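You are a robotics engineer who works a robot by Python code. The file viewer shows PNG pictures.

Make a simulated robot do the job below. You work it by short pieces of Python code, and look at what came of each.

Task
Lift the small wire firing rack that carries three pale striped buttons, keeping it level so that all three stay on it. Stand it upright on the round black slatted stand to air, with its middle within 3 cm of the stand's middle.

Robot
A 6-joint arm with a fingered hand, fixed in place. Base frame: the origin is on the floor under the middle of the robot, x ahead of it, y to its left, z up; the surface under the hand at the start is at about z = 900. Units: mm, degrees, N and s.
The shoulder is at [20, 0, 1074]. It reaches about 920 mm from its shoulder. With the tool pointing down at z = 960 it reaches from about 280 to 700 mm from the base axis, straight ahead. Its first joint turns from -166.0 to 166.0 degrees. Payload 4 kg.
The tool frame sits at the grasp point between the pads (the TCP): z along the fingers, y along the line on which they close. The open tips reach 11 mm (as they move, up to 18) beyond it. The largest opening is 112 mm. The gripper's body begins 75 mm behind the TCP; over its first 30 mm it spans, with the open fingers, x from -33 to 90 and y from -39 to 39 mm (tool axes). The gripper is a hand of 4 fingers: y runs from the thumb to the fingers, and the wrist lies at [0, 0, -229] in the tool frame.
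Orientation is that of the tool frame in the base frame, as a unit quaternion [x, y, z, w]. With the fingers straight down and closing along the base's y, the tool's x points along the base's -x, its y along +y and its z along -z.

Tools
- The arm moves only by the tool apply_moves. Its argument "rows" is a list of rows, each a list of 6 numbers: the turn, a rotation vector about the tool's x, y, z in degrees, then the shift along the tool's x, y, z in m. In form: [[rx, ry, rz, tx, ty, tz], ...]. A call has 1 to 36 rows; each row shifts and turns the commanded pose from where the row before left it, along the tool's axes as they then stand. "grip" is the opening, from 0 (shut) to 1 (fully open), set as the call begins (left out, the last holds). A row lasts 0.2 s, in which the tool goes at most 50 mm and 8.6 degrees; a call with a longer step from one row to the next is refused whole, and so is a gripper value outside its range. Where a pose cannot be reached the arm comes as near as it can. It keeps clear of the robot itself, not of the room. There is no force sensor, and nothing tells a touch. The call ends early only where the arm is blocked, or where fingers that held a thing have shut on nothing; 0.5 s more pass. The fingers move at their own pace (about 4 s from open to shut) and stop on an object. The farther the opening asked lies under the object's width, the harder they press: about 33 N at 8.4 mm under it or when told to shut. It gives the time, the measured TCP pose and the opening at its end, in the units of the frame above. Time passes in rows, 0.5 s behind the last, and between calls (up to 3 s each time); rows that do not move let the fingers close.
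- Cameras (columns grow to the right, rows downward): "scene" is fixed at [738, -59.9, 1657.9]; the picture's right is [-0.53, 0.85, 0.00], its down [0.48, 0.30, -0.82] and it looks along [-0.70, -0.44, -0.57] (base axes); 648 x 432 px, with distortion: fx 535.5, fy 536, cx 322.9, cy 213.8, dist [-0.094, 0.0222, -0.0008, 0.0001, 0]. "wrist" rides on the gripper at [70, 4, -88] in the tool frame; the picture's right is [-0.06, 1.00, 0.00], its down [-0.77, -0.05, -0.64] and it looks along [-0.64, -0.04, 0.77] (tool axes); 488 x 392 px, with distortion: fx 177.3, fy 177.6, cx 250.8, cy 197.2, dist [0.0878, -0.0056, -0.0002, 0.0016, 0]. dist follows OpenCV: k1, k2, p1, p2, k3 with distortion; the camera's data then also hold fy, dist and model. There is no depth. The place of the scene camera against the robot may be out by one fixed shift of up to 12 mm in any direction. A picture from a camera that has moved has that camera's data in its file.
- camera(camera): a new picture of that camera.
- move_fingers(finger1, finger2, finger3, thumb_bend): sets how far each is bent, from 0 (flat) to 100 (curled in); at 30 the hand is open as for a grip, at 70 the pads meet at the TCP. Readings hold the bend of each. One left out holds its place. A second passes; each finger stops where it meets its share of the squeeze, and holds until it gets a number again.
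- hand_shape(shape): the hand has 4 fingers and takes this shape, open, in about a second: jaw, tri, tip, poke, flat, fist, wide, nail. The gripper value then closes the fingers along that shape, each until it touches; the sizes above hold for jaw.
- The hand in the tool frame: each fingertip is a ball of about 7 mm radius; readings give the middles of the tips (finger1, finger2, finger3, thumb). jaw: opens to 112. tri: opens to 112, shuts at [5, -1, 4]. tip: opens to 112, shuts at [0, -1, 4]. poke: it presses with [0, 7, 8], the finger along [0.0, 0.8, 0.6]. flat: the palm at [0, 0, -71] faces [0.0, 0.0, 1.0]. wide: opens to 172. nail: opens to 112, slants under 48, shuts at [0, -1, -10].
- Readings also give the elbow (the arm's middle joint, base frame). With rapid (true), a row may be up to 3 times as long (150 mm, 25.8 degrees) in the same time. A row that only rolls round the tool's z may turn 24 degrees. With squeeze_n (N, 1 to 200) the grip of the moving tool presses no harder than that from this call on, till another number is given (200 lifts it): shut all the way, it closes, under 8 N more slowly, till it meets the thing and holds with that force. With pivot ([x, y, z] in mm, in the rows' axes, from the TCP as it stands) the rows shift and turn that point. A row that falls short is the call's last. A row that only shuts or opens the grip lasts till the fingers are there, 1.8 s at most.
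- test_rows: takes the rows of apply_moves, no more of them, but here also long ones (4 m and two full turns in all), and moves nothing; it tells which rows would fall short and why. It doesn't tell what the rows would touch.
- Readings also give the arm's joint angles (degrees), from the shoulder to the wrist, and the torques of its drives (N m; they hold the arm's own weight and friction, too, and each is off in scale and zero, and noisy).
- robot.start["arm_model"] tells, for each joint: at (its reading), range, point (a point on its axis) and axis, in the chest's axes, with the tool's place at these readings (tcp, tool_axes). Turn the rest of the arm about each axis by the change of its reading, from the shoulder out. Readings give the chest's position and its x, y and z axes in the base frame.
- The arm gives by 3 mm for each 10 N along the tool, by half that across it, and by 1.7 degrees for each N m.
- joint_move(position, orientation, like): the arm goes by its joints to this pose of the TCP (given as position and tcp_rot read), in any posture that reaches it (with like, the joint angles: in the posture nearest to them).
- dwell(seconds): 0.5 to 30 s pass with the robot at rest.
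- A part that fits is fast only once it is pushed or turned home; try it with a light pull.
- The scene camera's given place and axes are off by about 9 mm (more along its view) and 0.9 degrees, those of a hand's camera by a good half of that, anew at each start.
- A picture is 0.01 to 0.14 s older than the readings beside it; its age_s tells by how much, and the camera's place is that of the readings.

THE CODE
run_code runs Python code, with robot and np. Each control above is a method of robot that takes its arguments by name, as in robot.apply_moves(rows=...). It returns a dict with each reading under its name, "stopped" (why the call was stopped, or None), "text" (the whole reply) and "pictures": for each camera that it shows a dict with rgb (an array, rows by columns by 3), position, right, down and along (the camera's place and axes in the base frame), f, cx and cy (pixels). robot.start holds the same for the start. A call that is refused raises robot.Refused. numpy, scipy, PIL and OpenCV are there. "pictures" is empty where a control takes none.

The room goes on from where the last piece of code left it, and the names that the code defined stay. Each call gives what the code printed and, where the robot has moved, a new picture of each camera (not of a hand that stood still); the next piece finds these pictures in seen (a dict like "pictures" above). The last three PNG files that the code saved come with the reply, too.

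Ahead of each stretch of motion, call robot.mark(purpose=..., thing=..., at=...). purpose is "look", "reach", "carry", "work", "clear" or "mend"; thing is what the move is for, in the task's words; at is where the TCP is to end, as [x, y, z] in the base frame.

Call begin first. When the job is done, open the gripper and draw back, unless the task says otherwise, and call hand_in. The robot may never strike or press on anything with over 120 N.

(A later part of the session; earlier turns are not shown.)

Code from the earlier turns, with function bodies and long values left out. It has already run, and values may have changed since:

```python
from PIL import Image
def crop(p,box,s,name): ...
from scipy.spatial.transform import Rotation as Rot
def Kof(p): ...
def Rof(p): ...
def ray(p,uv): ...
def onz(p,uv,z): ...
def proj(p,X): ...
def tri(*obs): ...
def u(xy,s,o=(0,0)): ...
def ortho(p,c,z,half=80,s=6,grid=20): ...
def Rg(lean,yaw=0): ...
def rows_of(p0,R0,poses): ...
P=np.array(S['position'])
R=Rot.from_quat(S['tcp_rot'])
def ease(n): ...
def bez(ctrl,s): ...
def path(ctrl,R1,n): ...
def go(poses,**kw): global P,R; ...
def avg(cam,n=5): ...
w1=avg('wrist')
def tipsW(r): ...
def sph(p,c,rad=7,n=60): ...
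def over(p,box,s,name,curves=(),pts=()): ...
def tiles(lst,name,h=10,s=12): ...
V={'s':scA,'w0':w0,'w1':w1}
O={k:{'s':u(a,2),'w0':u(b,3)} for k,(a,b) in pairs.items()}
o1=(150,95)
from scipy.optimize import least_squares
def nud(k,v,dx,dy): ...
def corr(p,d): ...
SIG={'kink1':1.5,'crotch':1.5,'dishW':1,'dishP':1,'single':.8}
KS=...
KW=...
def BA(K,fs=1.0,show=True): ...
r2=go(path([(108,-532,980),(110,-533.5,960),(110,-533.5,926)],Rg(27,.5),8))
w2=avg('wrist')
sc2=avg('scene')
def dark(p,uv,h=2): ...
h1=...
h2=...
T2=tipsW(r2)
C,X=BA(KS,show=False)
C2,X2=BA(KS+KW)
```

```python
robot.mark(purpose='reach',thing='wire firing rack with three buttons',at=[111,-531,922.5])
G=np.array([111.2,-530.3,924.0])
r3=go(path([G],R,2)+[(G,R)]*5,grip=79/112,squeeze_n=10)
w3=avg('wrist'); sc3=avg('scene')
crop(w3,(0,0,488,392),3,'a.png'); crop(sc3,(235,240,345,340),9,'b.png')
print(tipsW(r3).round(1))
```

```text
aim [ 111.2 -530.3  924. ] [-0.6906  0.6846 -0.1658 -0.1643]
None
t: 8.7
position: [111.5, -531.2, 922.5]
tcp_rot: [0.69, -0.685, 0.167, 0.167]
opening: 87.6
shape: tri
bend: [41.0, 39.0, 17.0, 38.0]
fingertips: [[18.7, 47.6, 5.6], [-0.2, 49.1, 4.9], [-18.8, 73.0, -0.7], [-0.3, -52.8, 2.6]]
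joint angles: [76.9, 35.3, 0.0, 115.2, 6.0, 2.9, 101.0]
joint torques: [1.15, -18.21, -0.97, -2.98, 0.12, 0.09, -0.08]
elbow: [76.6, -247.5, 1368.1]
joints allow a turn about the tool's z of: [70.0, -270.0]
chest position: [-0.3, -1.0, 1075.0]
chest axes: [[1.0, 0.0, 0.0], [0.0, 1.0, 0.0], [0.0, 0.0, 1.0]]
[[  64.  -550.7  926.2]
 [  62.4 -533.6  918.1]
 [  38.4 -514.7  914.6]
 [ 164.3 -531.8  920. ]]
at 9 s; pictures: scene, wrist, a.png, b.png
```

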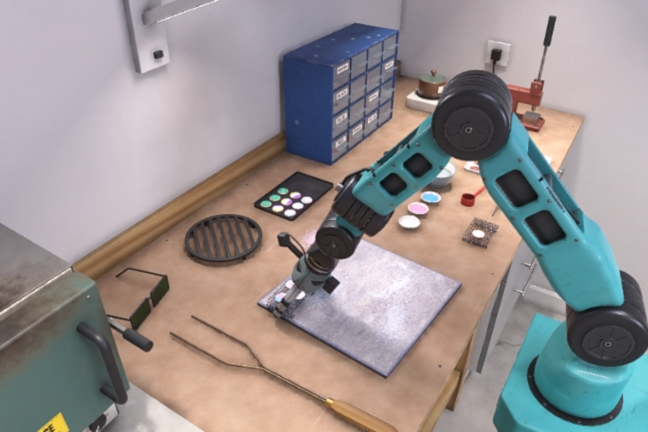

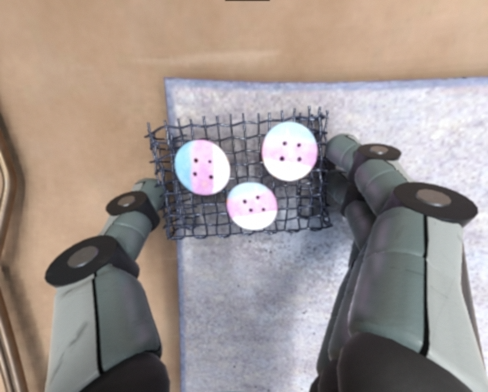

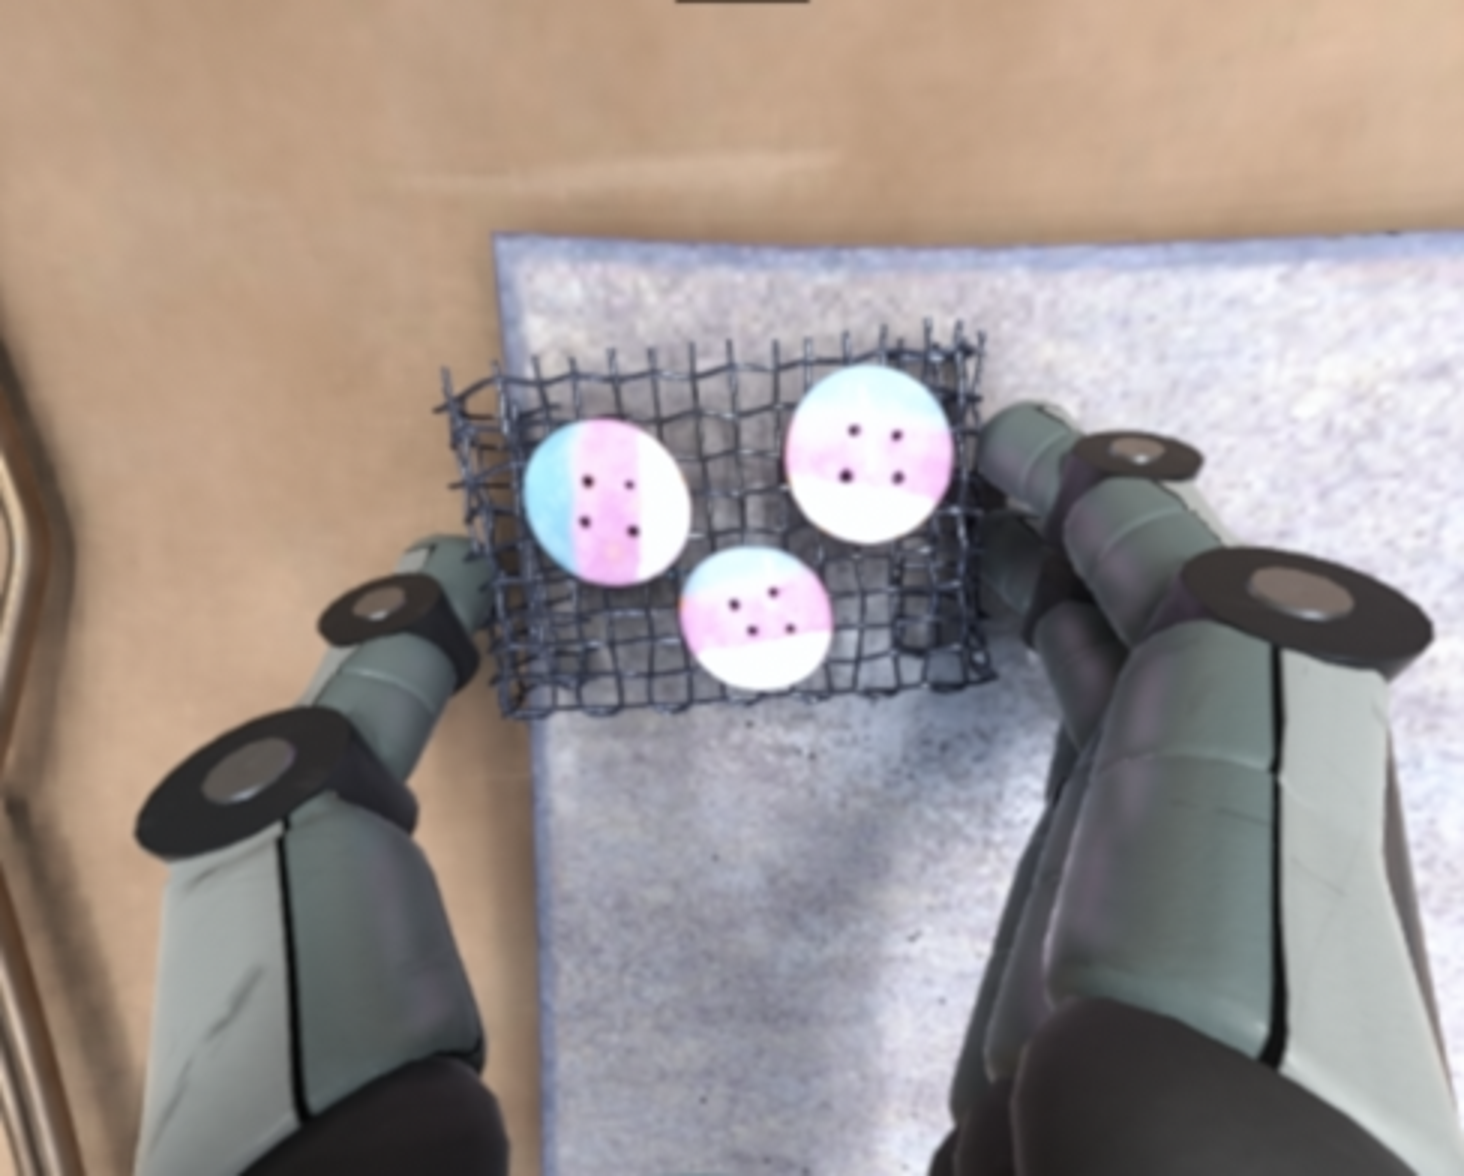

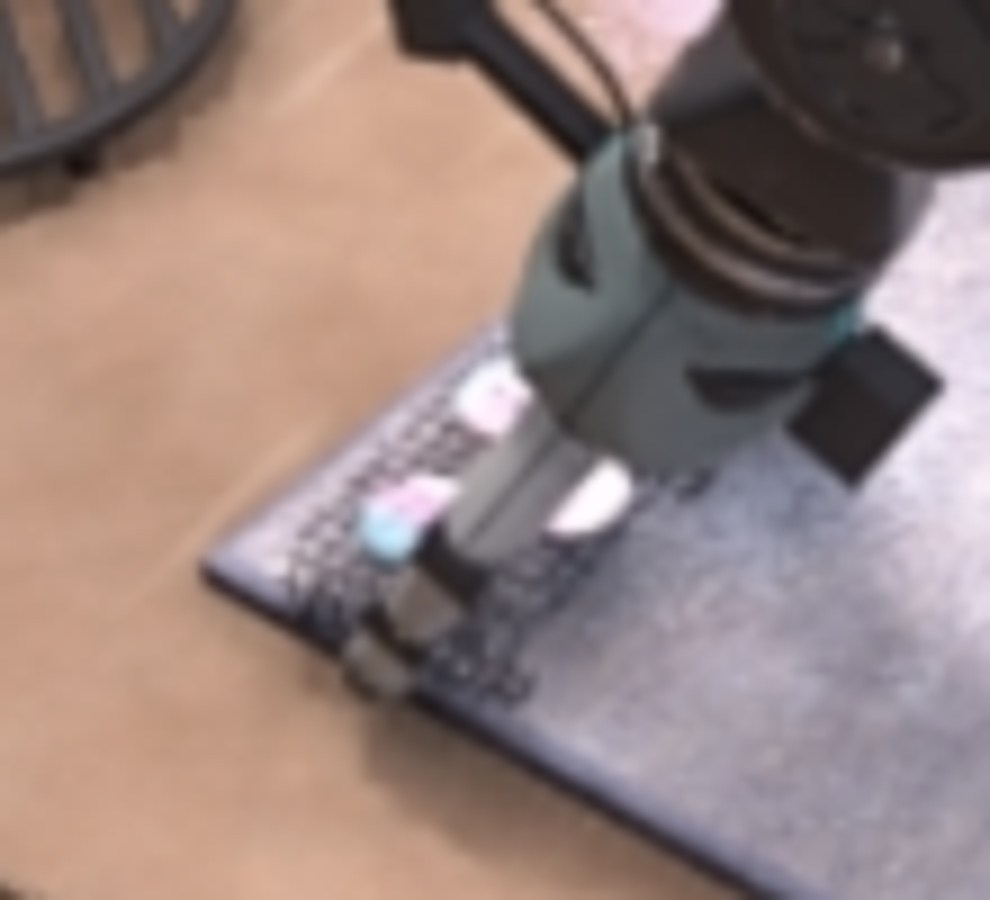

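```python
robot.mark(purpose='carry',thing='wire firing rack with three buttons',at=[32,-777,934])
r4=go(path([G+[0,0,22]],R,5))
w4=avg('wrist'); sc4=avg('scene')
crop(w4,(0,0,488,392),3,'a.png'); crop(sc4,(235,240,345,340),9,'b.png')
print(tipsW(r4).round(1))
h3=[(854,430),(896,435),(846,476),(898,478),(734,604),(773,592),(752,630),(790,628),(588,482),(629,485),(585,522),(632,531)]
H3=np.array([dark(w3,u(a,3),3) for a in h3]); H4=np.array([dark(w4,a,3) for a in H3]); print((H4-H3).round(2).T)
```

```text
aim [ 111.2 -530.3  946. ] [-0.6906  0.6846 -0.1658 -0.1643]
None
t: 10.2
position: [109.8, -532.1, 945.1]
tcp_rot: [0.69, -0.684, 0.166, 0.166]
opening: 84.2
shape: tri
bend: [46.0, 38.0, 27.0, 38.0]
fingertips: [[19.2, 39.8, 5.1], [0.1, 51.8, 4.0], [-18.4, 66.0, 2.6], [0.3, -50.5, 2.8]]
joint angles: [76.9, 32.6, 0.0, 114.3, 6.0, 6.4, 100.6]
joint torques: [1.64, -18.58, -0.87, -3.8, 0.33, -0.12, -0.05]
elbow: [76.8, -235.0, 1383.1]
joints allow a turn about the tool's z of: [70.0, -270.0]
chest position: [-0.3, -1.0, 1075.0]
chest axes: [[1.0, 0.0, 0.0], [0.0, 1.0, 0.0], [0.0, 0.0, 1.0]]
[[  70.2 -551.8  949.4]
 [  58.  -534.4  941.7]
 [  43.7 -517.5  934.5]
 [ 160.3 -533.2  942.6]]
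[[ 0.29 -0.46  0.35 -0.   -3.14 -4.11  3.2   2.47  0.36 -4.08  0.05  0.23]
 [-0.35  0.35  0.98  0.35 -0.31 -1.29 -3.06 -2.23  0.11  2.96  0.28 -0.87]]
at 10 s; pictures: scene, wrist, a.png, b.png
```

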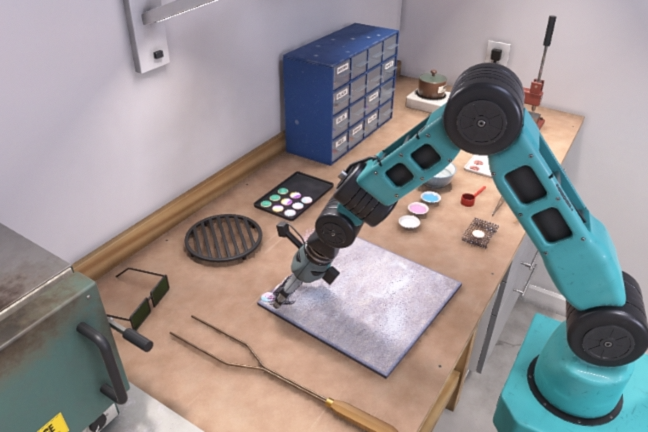

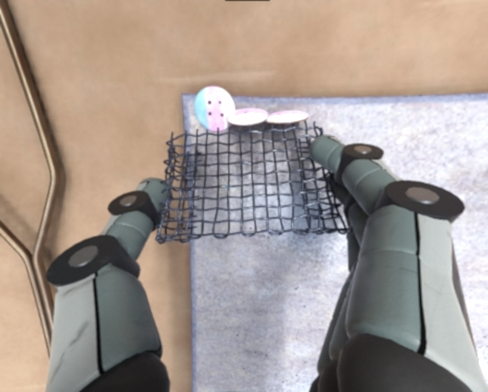

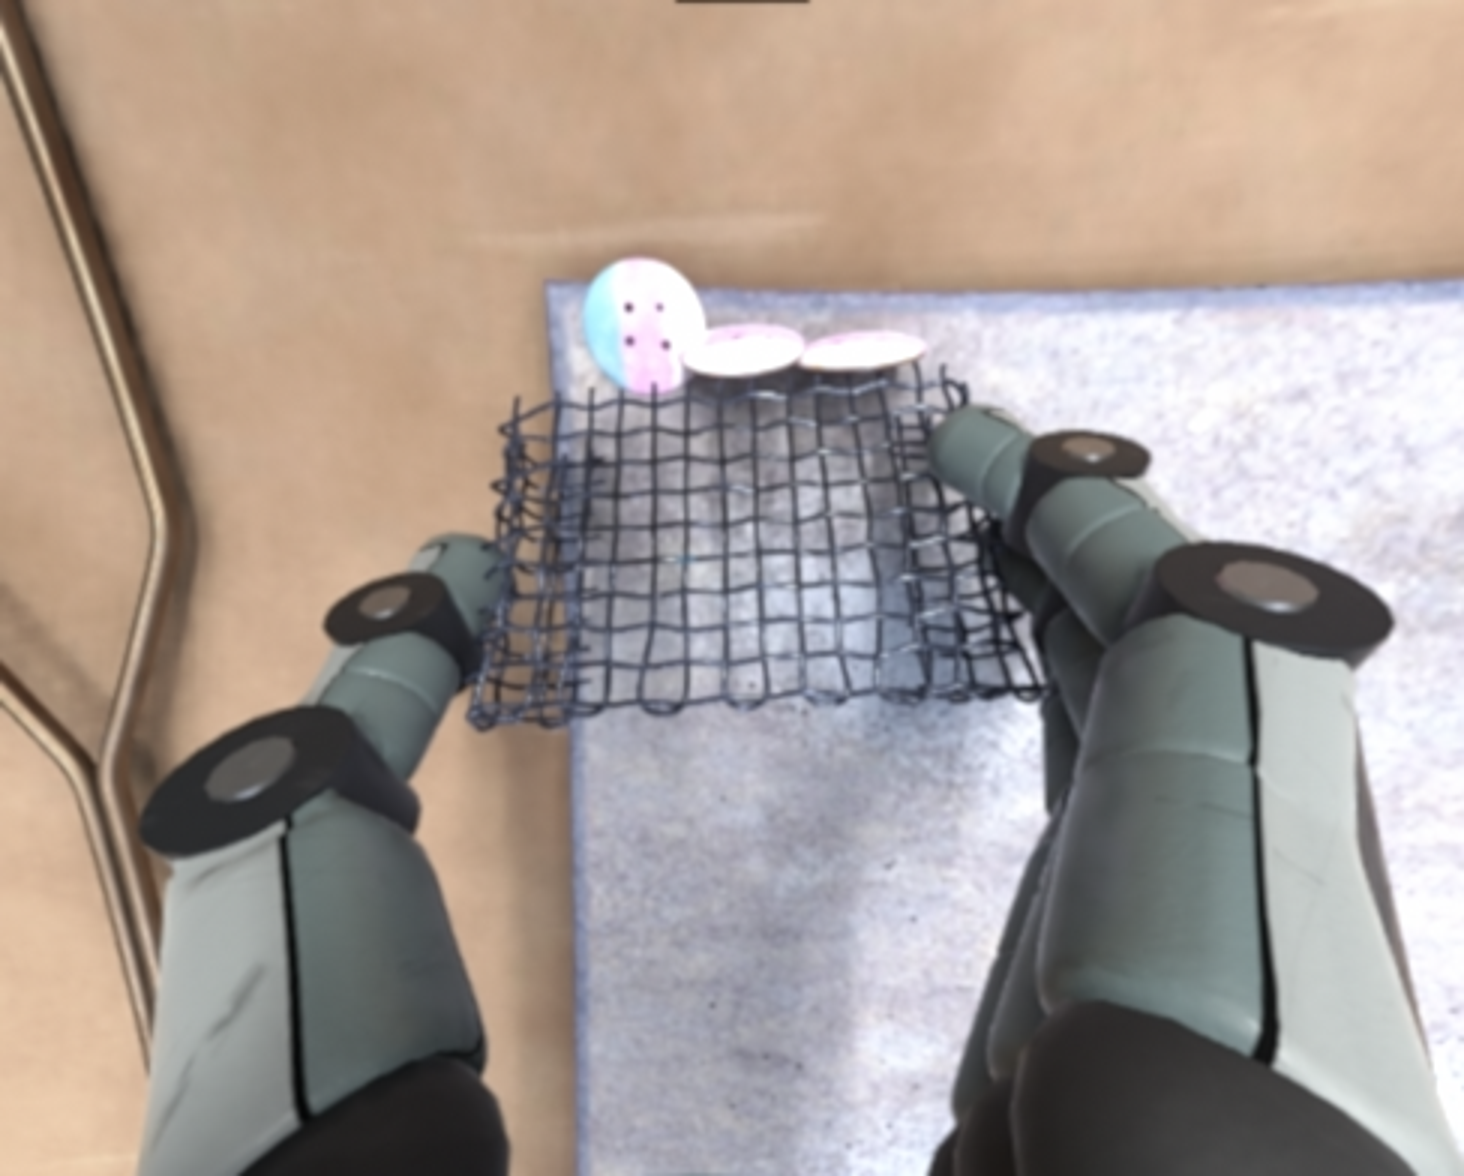

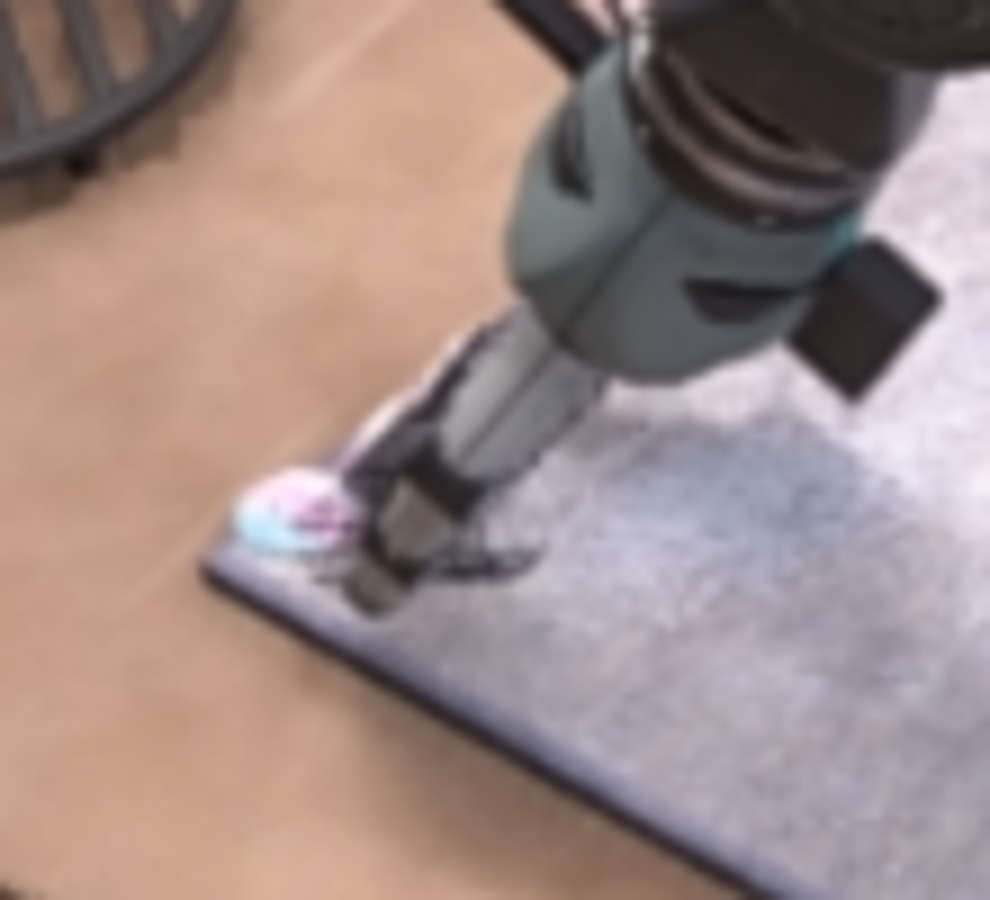

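```python
dW=np.array([1.72,.15,14.95,-.01,.35,-.21,-.38]); dS=np.array([-4.14,-3.14,-.78,-.02,-.16,-.54,-.35])
cw=lambda p:corr(p,dW); cs=lambda p:corr(p,dS)
rr=robot.camera(camera='wrist'); print(rr['text'])
w4=avg('wrist',8); sc4=avg('scene',8)
crop(w4,(140,75,360,255),7,'a.png'); crop(w3,(140,75,360,255),7,'b.png'); crop(sc4,(250,262,310,318),16,'c.png')
```

```text
taken
at 10 s; pictures: a.png, b.png, c.png
```

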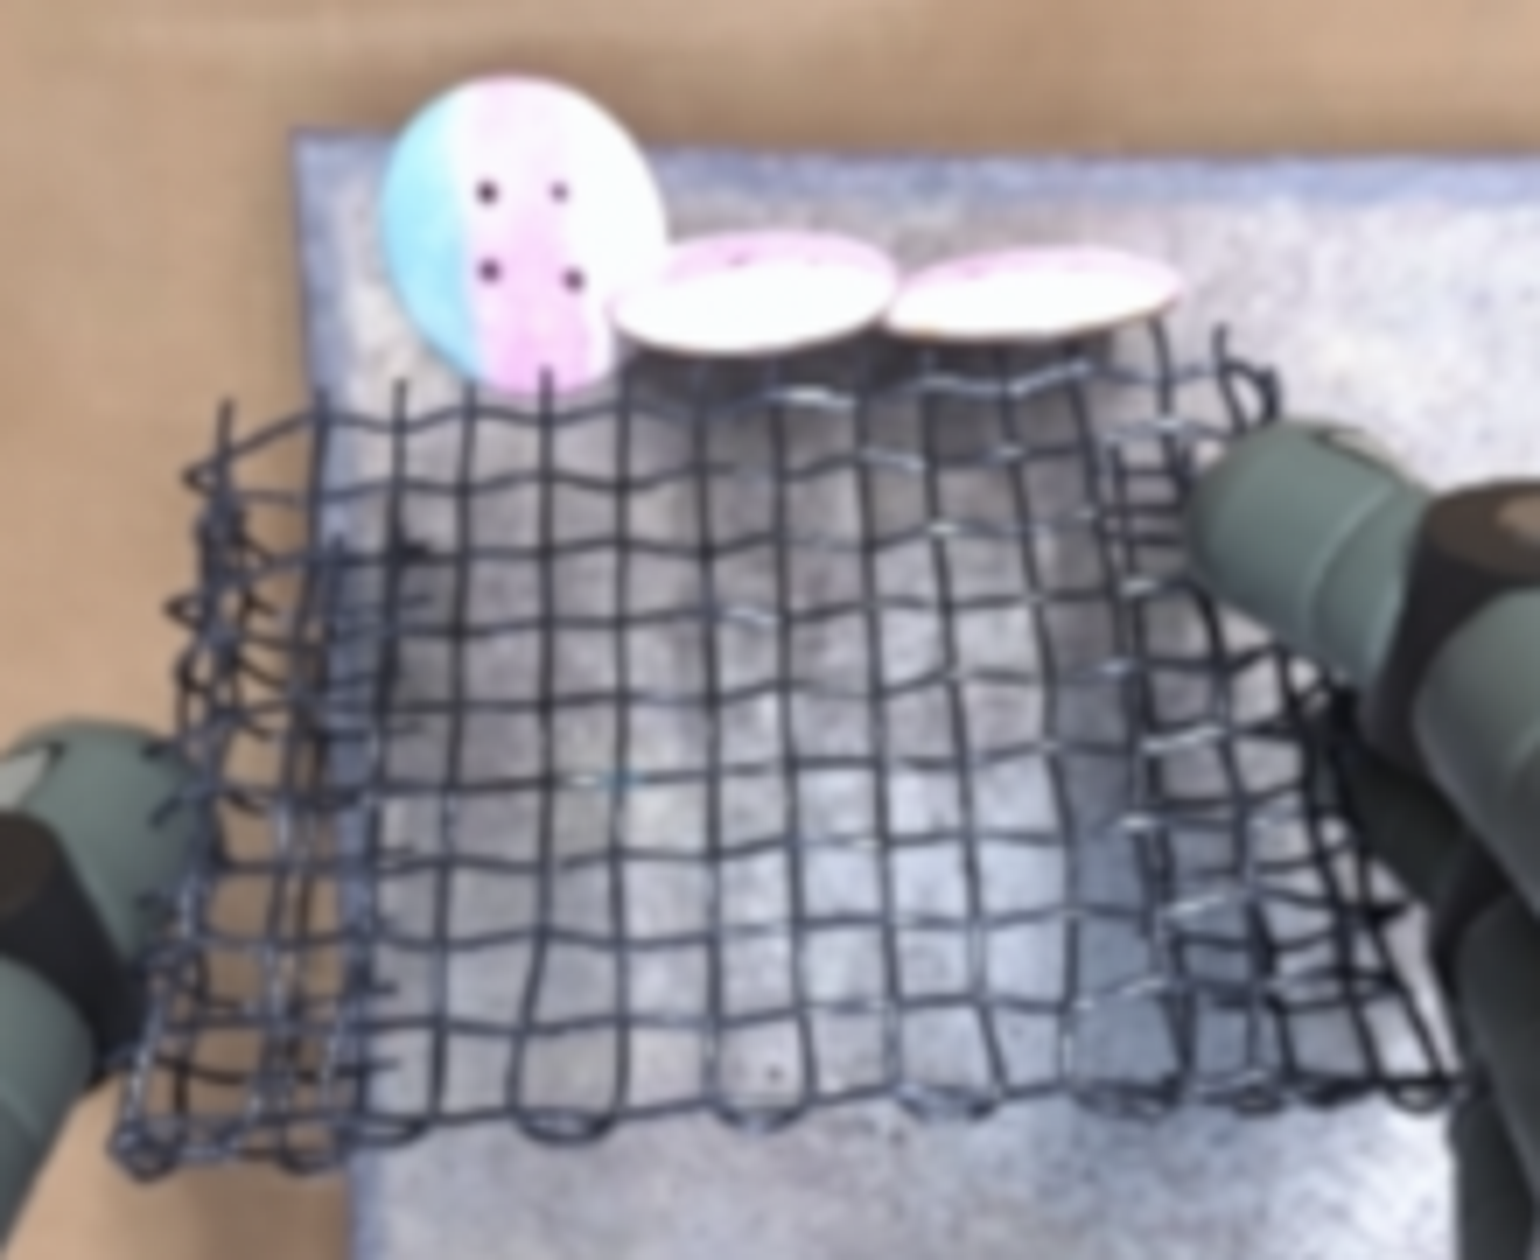

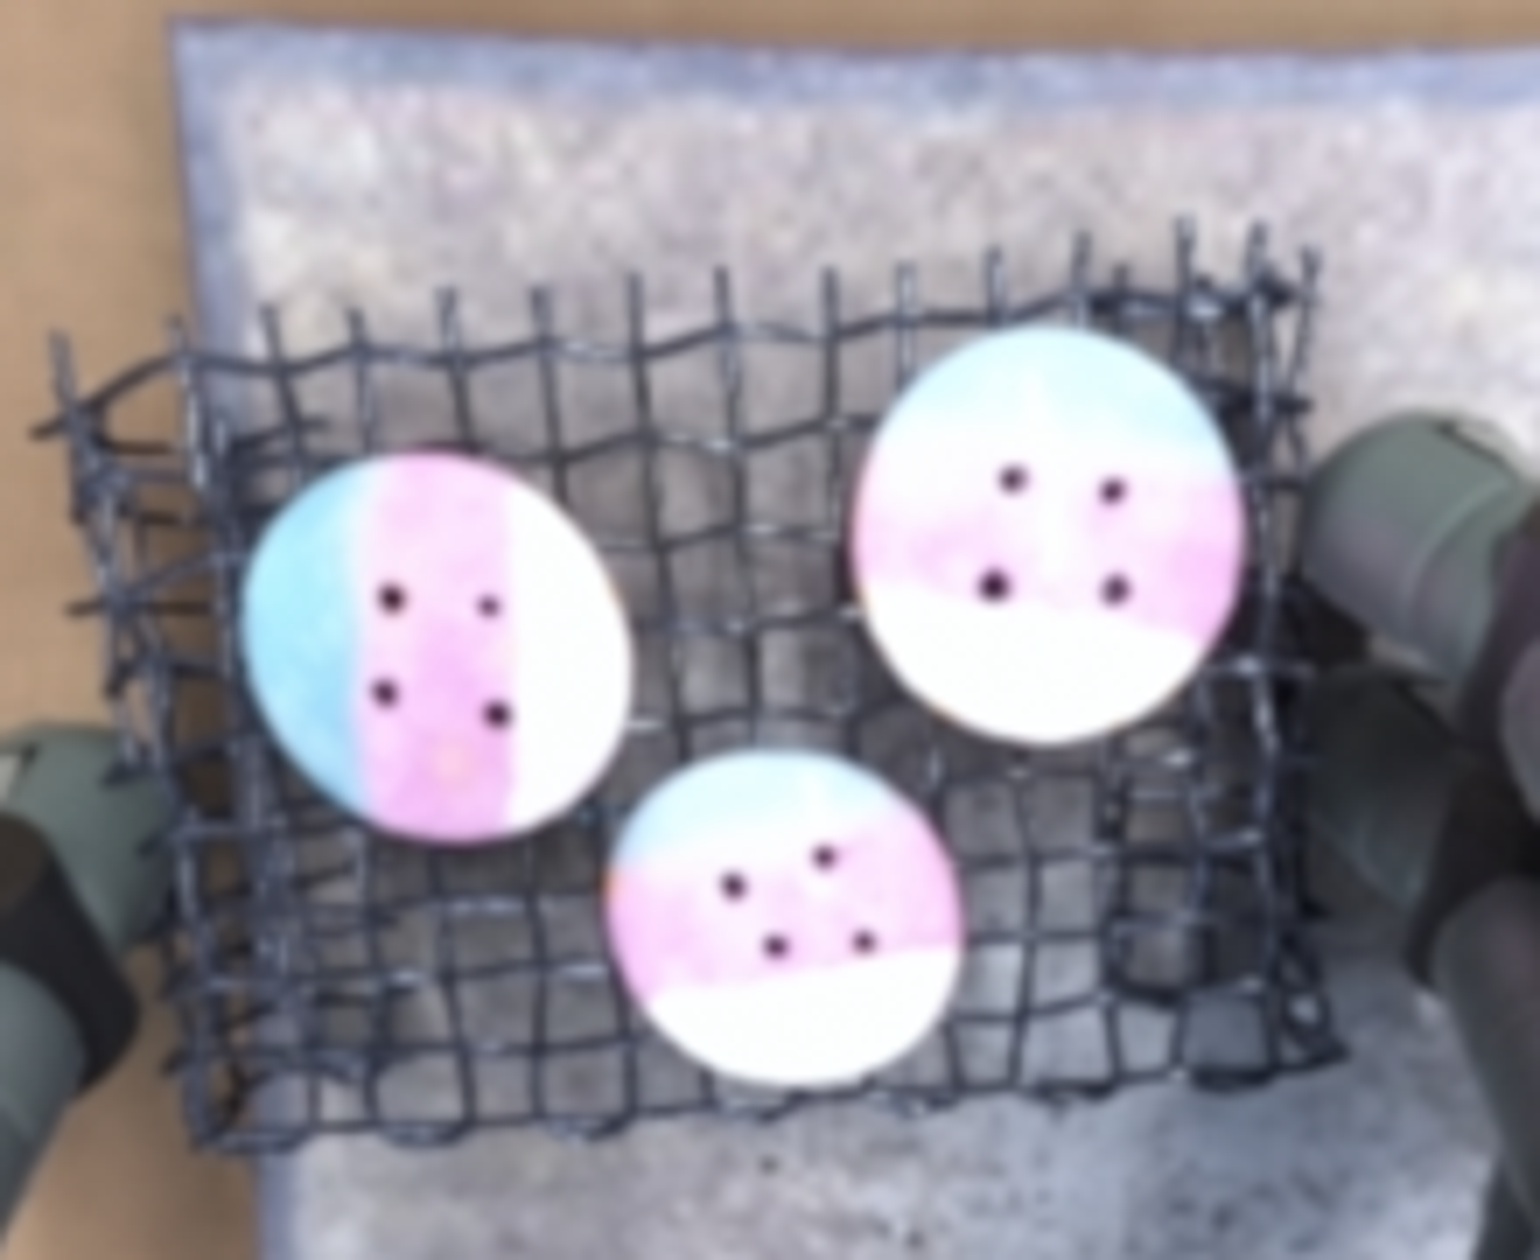

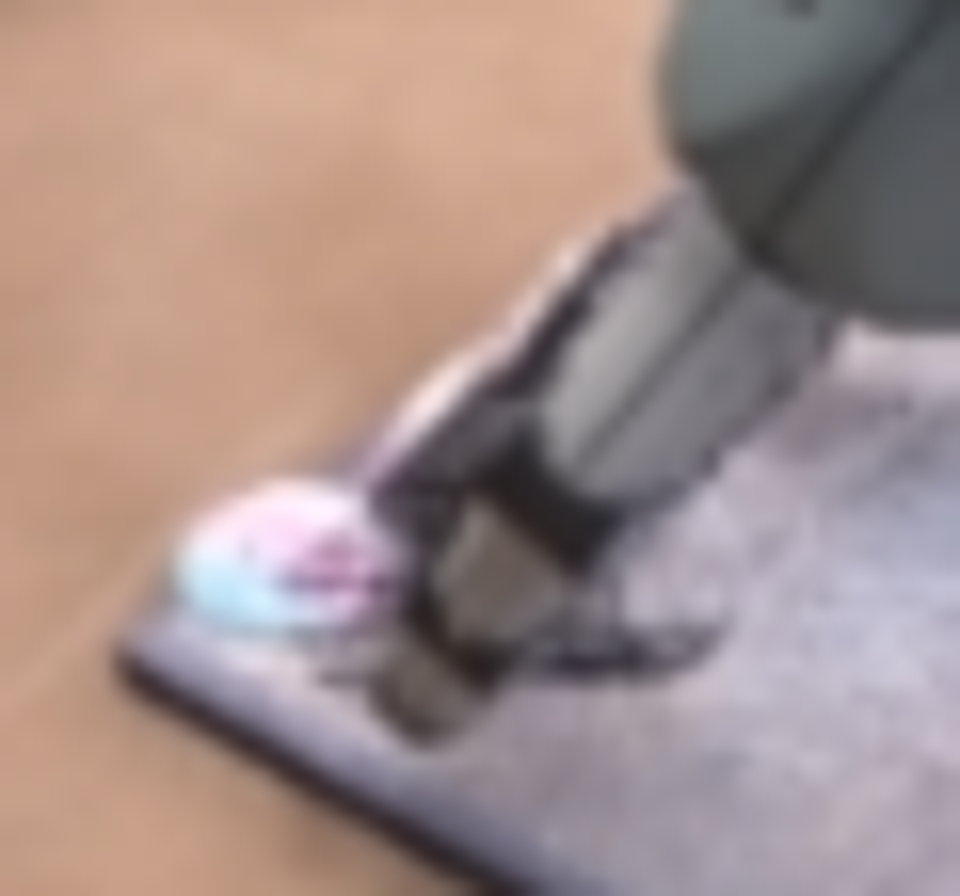

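```python
o7=(140,75)
m3=[(183,360),(278,368),(360,350),(455,358),(546,345),(637,352),(727,333),(831,333),(905,315),(995,313),(467,1125),(543,1122),(632,1113),(710,1107),(957,1092),(1017,1090),(1115,1082),(648,440),(660,545),(687,720),(755,715)]
m4=[(320,420),(399,427),(469,412),(547,420),(625,410),(700,412),(777,397),(862,400),(928,383),(1007,385),(433,1120),(517,1115),(618,1108),(712,1102),(1000,1088),(1068,1085),(1180,1088),(703,470),(706,550),(714,700),(785,690)]
M3=np.array([onz(cw(w3),u(a,7,o7),925.5) for a in m3]); RC=np.array([112.5,-537,925.5])
def pnp(p,M,uv,c,x0=np.zeros(6)):
    f=lambda x:(proj(p,Rot.from_rotvec(np.radians(x[:3])).apply(M-c)+c+x[3:])-uv).ravel()
    s=least_squares(f,x0); print('rot',s.x[:3].round(1),'centre',(c+s.x[3:]).round(1),'rms',np.sqrt(np.mean(s.fun**2)).round(2)); return s.x
x4=pnp(cw(w4),M3,np.array([u(a,7,o7) for a in m4]),RC,np.array([30,0,0,0,0,20.]))
Tf=lambda x,Y,c=RC:Rot.from_rotvec(np.radians(x[:3])).apply(np.array(Y)-c)+c+x[3:]
box=np.array([[sx*44,sy*30,z] for sx in(-1,1) for sy in (-1,1) for z in (0,-18)])+RC
print(Tf(x4,box).round(1))
# w4 camera in the rack's first frame, for the legs' shape
Ri=Rot.from_rotvec(np.radians(x4[:3])).inv(); q=cw(w4); q['position']=Ri.apply(q['position']-RC-x4[3:])+RC
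for k in('right','down','along'): q[k]=Ri.apply(q[k])
for n,a,b in [('c0 tip',(57,335),(226,400)),('c1',(175,317),(322,385)),('c4',(448,287),(546,368)),('c12',(1186,217),(1157,312)),('c13',(1260,224),(1221,325)),('c14',(1310,248),(1272,368)),('bend0',(32,433),(184,478)),('bend2',(68,610),(166,608)),('innerR',(1347,1053),(1462,1088)),('innerL',(192,1140),(112,1145)),('footL',(325,423),(440,548)),('footR',(1120,265),(1117,448))]:
    print(n,tri((cw(w3),u(a,7,o7)),(q,u(b,7,o7))))
print('b3',tri((cw(w4),u((523,235),7,o7)),(cs(sc4),u((290,555),16,(250,262)))),onz(cw(w4),u((523,235),7,o7),909))
for a in [(612,310),(900,275),(882,318),(1186,280)]: print(onz(cw(w4),u(a,7,o7),919.5).round(1))
Image.fromarray(ortho(cw(w4),(110,-560),909,half=70,s=8,grid=10)).save('a.png')
```

```text
rot [30.5  1.8 -0.9] centre [ 111.1 -539.6  945.6] rms 0.39
[[  66.4 -565.1  931.9]
 [  65.9 -556.   916.4]
 [  67.8 -513.4  962.3]
 [  67.3 -504.3  946.8]
 [ 154.4 -565.7  928.9]
 [ 153.9 -556.6  913.4]
 [ 155.8 -514.   959.3]
 [ 155.3 -504.9  943.8]]
c0 tip (array([ 155.2, -566.9,  926.1]), [0.2, 0.2])
c1 (array([ 147.1, -567.8,  926.5]), [0.2, 0.2])
c4 (array([ 128.7, -569.2,  926. ]), [0.2, 0.2])
c12 (array([  79.6, -570.4,  927. ]), [0.1, 0.1])
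c13 (array([  74.4, -570. ,  925.5]), [0.2, 0.2])
c14 (array([  69.2, -569.3,  920.8]), [0.3, 0.3])
bend0 (array([ 159.2, -561.1,  924. ]), [0.1, 0.1])
bend2 (array([ 159.1, -549. ,  924.1]), [0.1, 0.1])
innerR (array([  63.6, -510. ,  921.5]), [0.0, 0.0])
innerL (array([ 156.9, -506.9,  923.6]), [0.1, 0.1])
footL (array([ 143.4, -563. ,  909.7]), [0.5, 0.5])
footR (array([  78.9, -571.9,  907.6]), [0.3, 0.3])
b3 (array([ 130.9, -581.3,  910.9]), [0.8, 0.8]) [ 131.61792718 -582.47749634  909.        ]
[ 122.2 -573.7  919.5]
[  96.6 -575.2  919.5]
[  98.2 -571.9  919.5]
[  71.9 -573.2  919.5]
at 10 s; pictures: a.png
```

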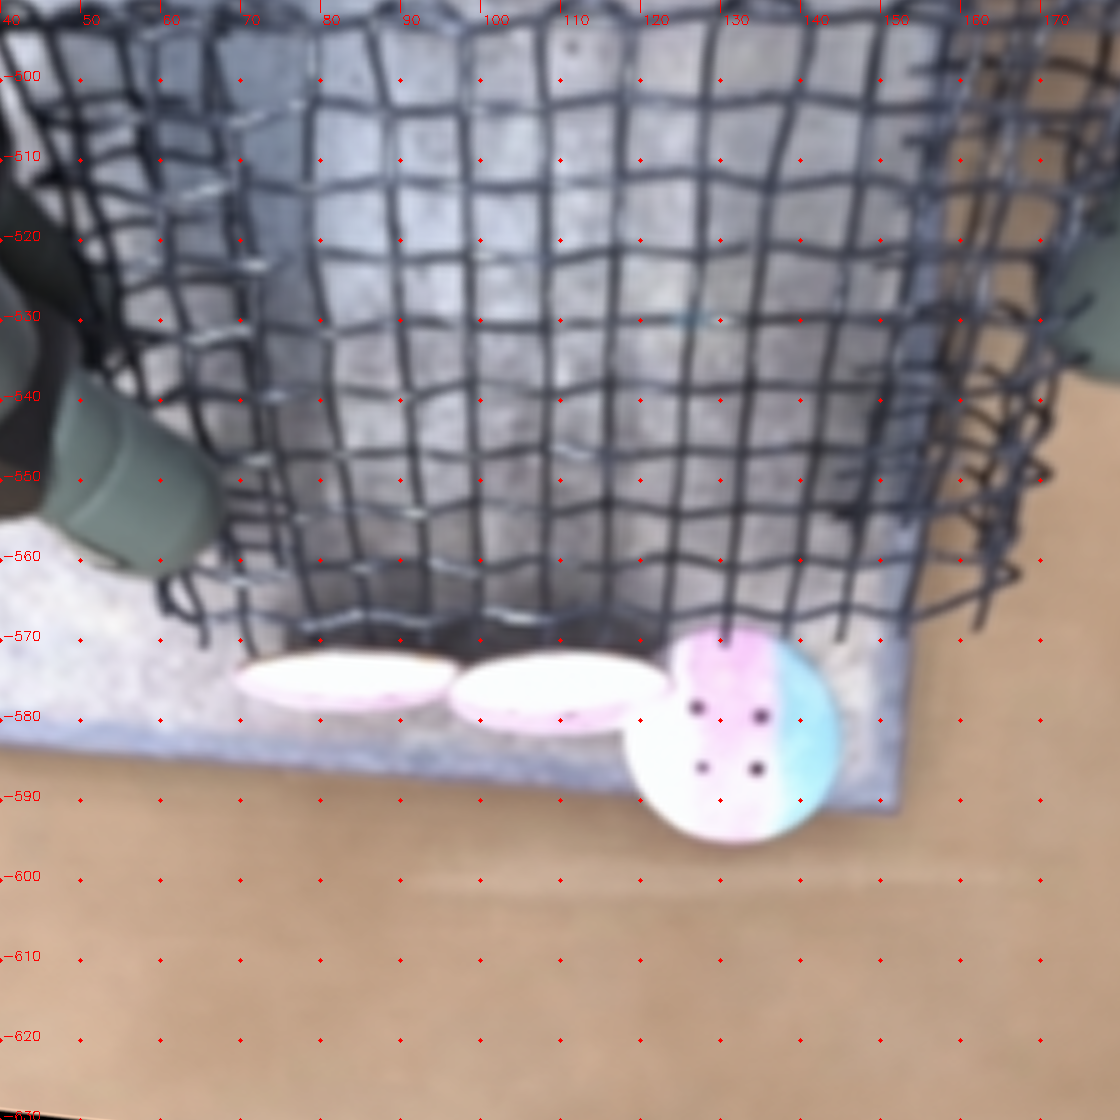

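```python
robot.mark(purpose='mend',thing='wire firing rack',at=[105,-465,923])
r5=robot.move_fingers(finger1=15,finger2=43,finger3=0,thumb_bend=43); print(r5['text'])
w5=avg('wrist'); sc5=avg('scene')
crop(w5,(140,75,360,255),7,'a.png'); print(tipsW(r5).round(1))
```

```text
t: 11.5
position: [109.9, -532.1, 945.2]
tcp_rot: [0.69, -0.684, 0.166, 0.166]
opening: 93.1
shape: fingers
bend: [37.0, 38.0, 6.0, 39.0]
fingertips: [[19.5, 54.0, 3.9], [0.1, 51.8, 4.0], [-18.5, 83.1, -7.9], [-0.3, -52.5, 1.9]]
joint angles: [76.9, 32.6, 0.0, 114.3, 6.0, 6.4, 100.6]
joint torques: [1.93, -18.09, -0.92, -3.55, 0.26, -0.19, -0.1]
elbow: [76.8, -235.0, 1383.1]
chest position: [-0.3, -1.0, 1075.0]
chest axes: [[1.0, 0.0, 0.0], [0.0, 1.0, 0.0], [0.0, 0.0, 1.0]]
[[  56.1 -551.7  950.7]
 [  58.1 -534.4  941.8]
 [  26.6 -512.7  943.9]
 [ 162.4 -532.3  943.3]]
at 11 s; pictures: scene, wrist, a.png
```

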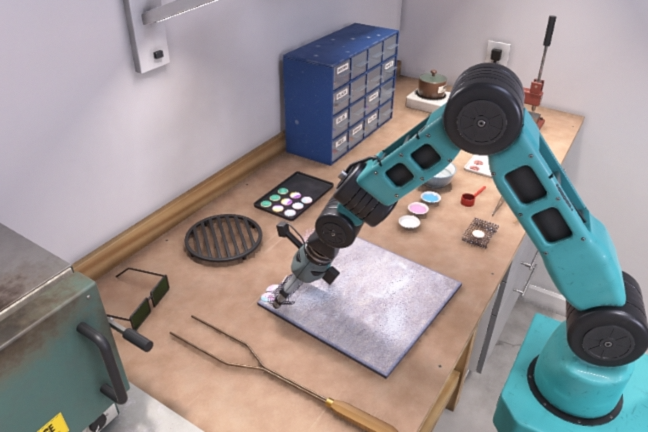

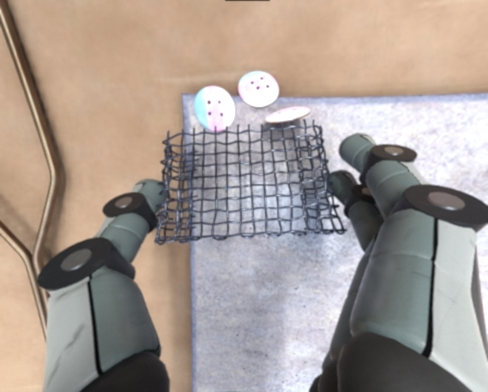

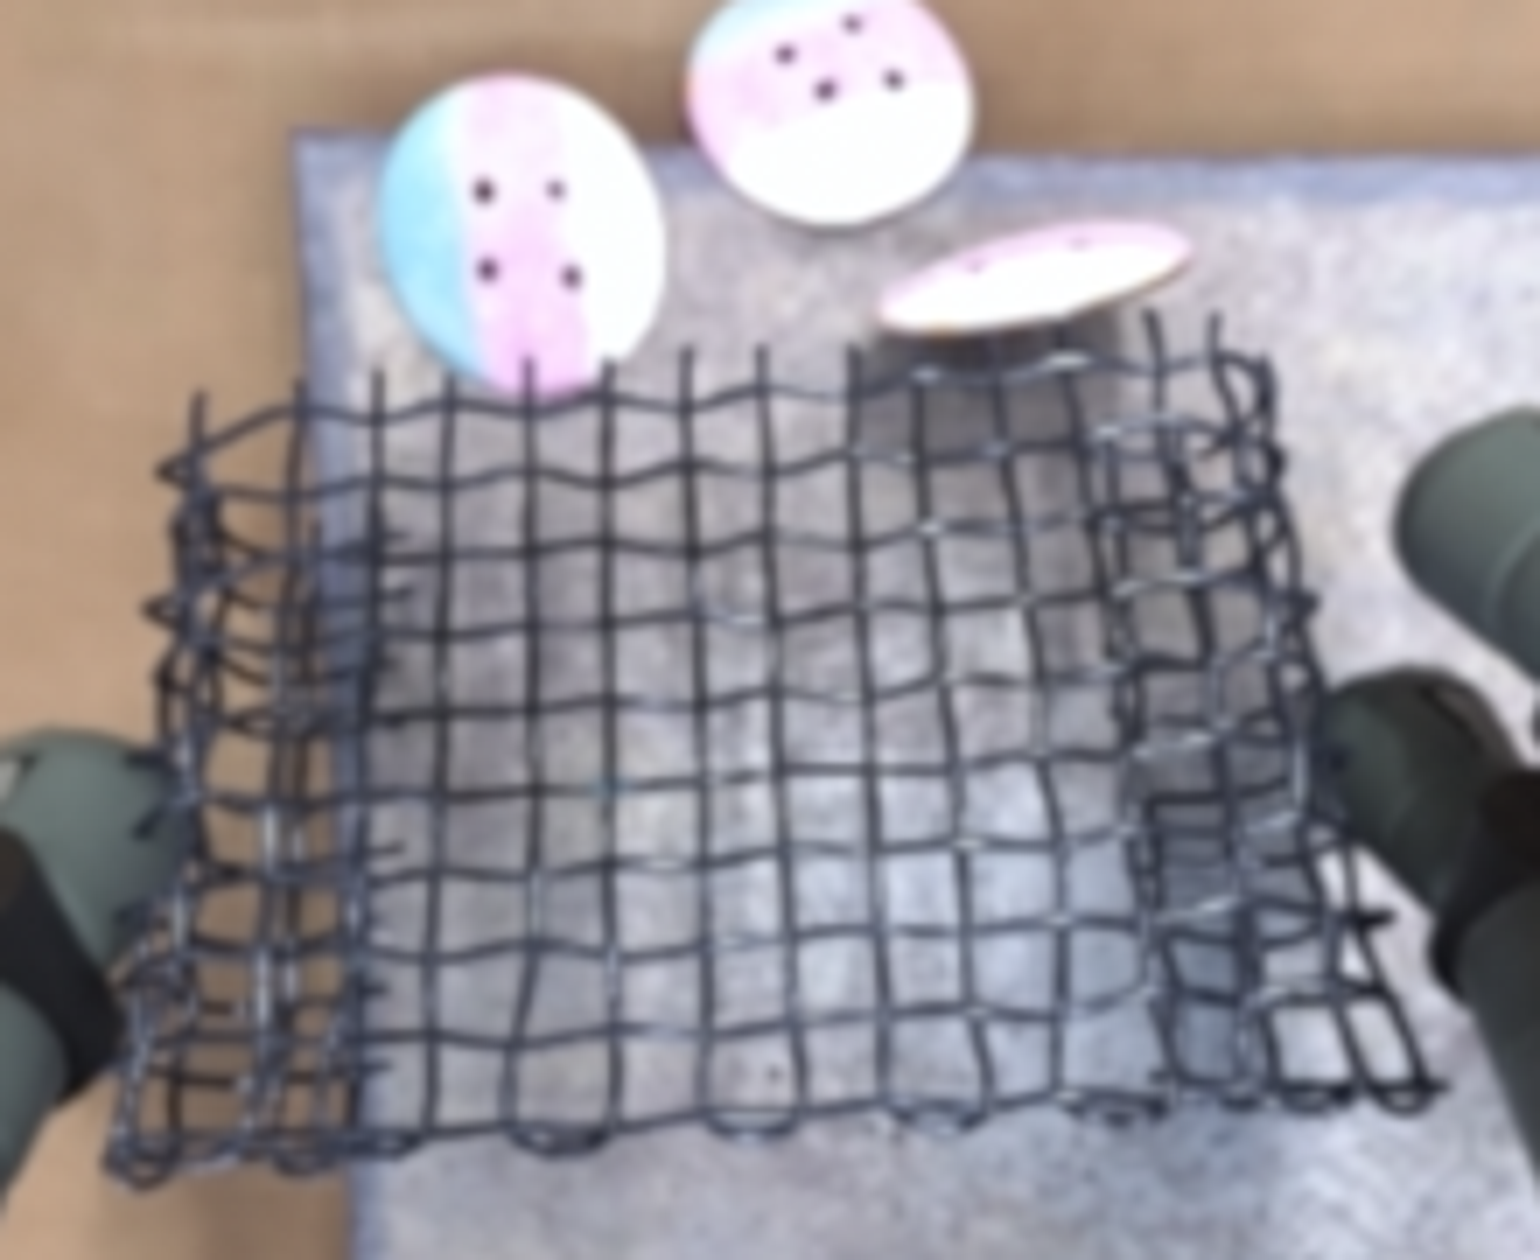

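```python
m5=[(298,410),(378,418),(448,403),(528,412),(608,402),(686,405),(763,388),(853,393),(918,375),(999,378),(428,1136),(514,1132),(610,1125),(705,1117),(985,1098),(1055,1095),(1168,1096),(691,468),(695,550),(702,703),(776,692)]
x5=pnp(cw(w5),M3,np.array([u(a,7,o7) for a in m5]),RC,x4); print(Tf(x5,box).round(1))
r6=go(path([P+[-8,62,-2]],R,5))
w6=avg('wrist'); sc6=avg('scene')
crop(w6,(140,75,360,255),7,'a.png'); crop(sc6,(235,240,345,340),9,'b.png'); print(tipsW(r6).round(1))
```

```text
rot [27.1  1.1 -0.7] centre [ 111.8 -539.   946.3] rms 0.42
[[  67.3 -565.4  933.6]
 [  67.1 -557.2  917.6]
 [  68.4 -512.   961. ]
 [  68.1 -503.8  945. ]
 [ 155.3 -566.1  931.7]
 [ 155.  -557.9  915.7]
 [ 156.3 -512.7  959.1]
 [ 156.1 -504.5  943. ]]
aim [ 103.2 -468.3  944. ] [-0.6906  0.6846 -0.1658 -0.1643]
None
t: 12.7
position: [102.2, -468.5, 943.3]
tcp_rot: [0.69, -0.685, 0.166, 0.166]
opening: 93.2
shape: fingers
bend: [36.0, 38.0, 5.0, 38.0]
fingertips: [[19.5, 54.0, 3.9], [0.1, 51.8, 4.0], [-19.1, 84.4, -9.5], [-0.3, -52.5, 1.9]]
joint angles: [75.8, 27.2, 0.0, 127.4, 6.4, -1.2, 102.4]
joint torques: [1.89, -15.68, -0.91, -3.33, 0.26, -0.15, -0.08]
elbow: [74.0, -205.1, 1403.7]
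joints allow a turn about the tool's z of: [70.0, -270.0]
chest position: [-0.3, -1.0, 1075.0]
chest axes: [[1.0, 0.0, 0.0], [0.0, 1.0, 0.0], [0.0, 0.0, 1.0]]
[[  48.3 -488.   948.8]
 [  50.4 -470.8  939.9]
 [  17.7 -447.7  943.2]
 [ 154.7 -468.7  941.4]]
at 13 s; pictures: scene, wrist, a.png, b.png
```

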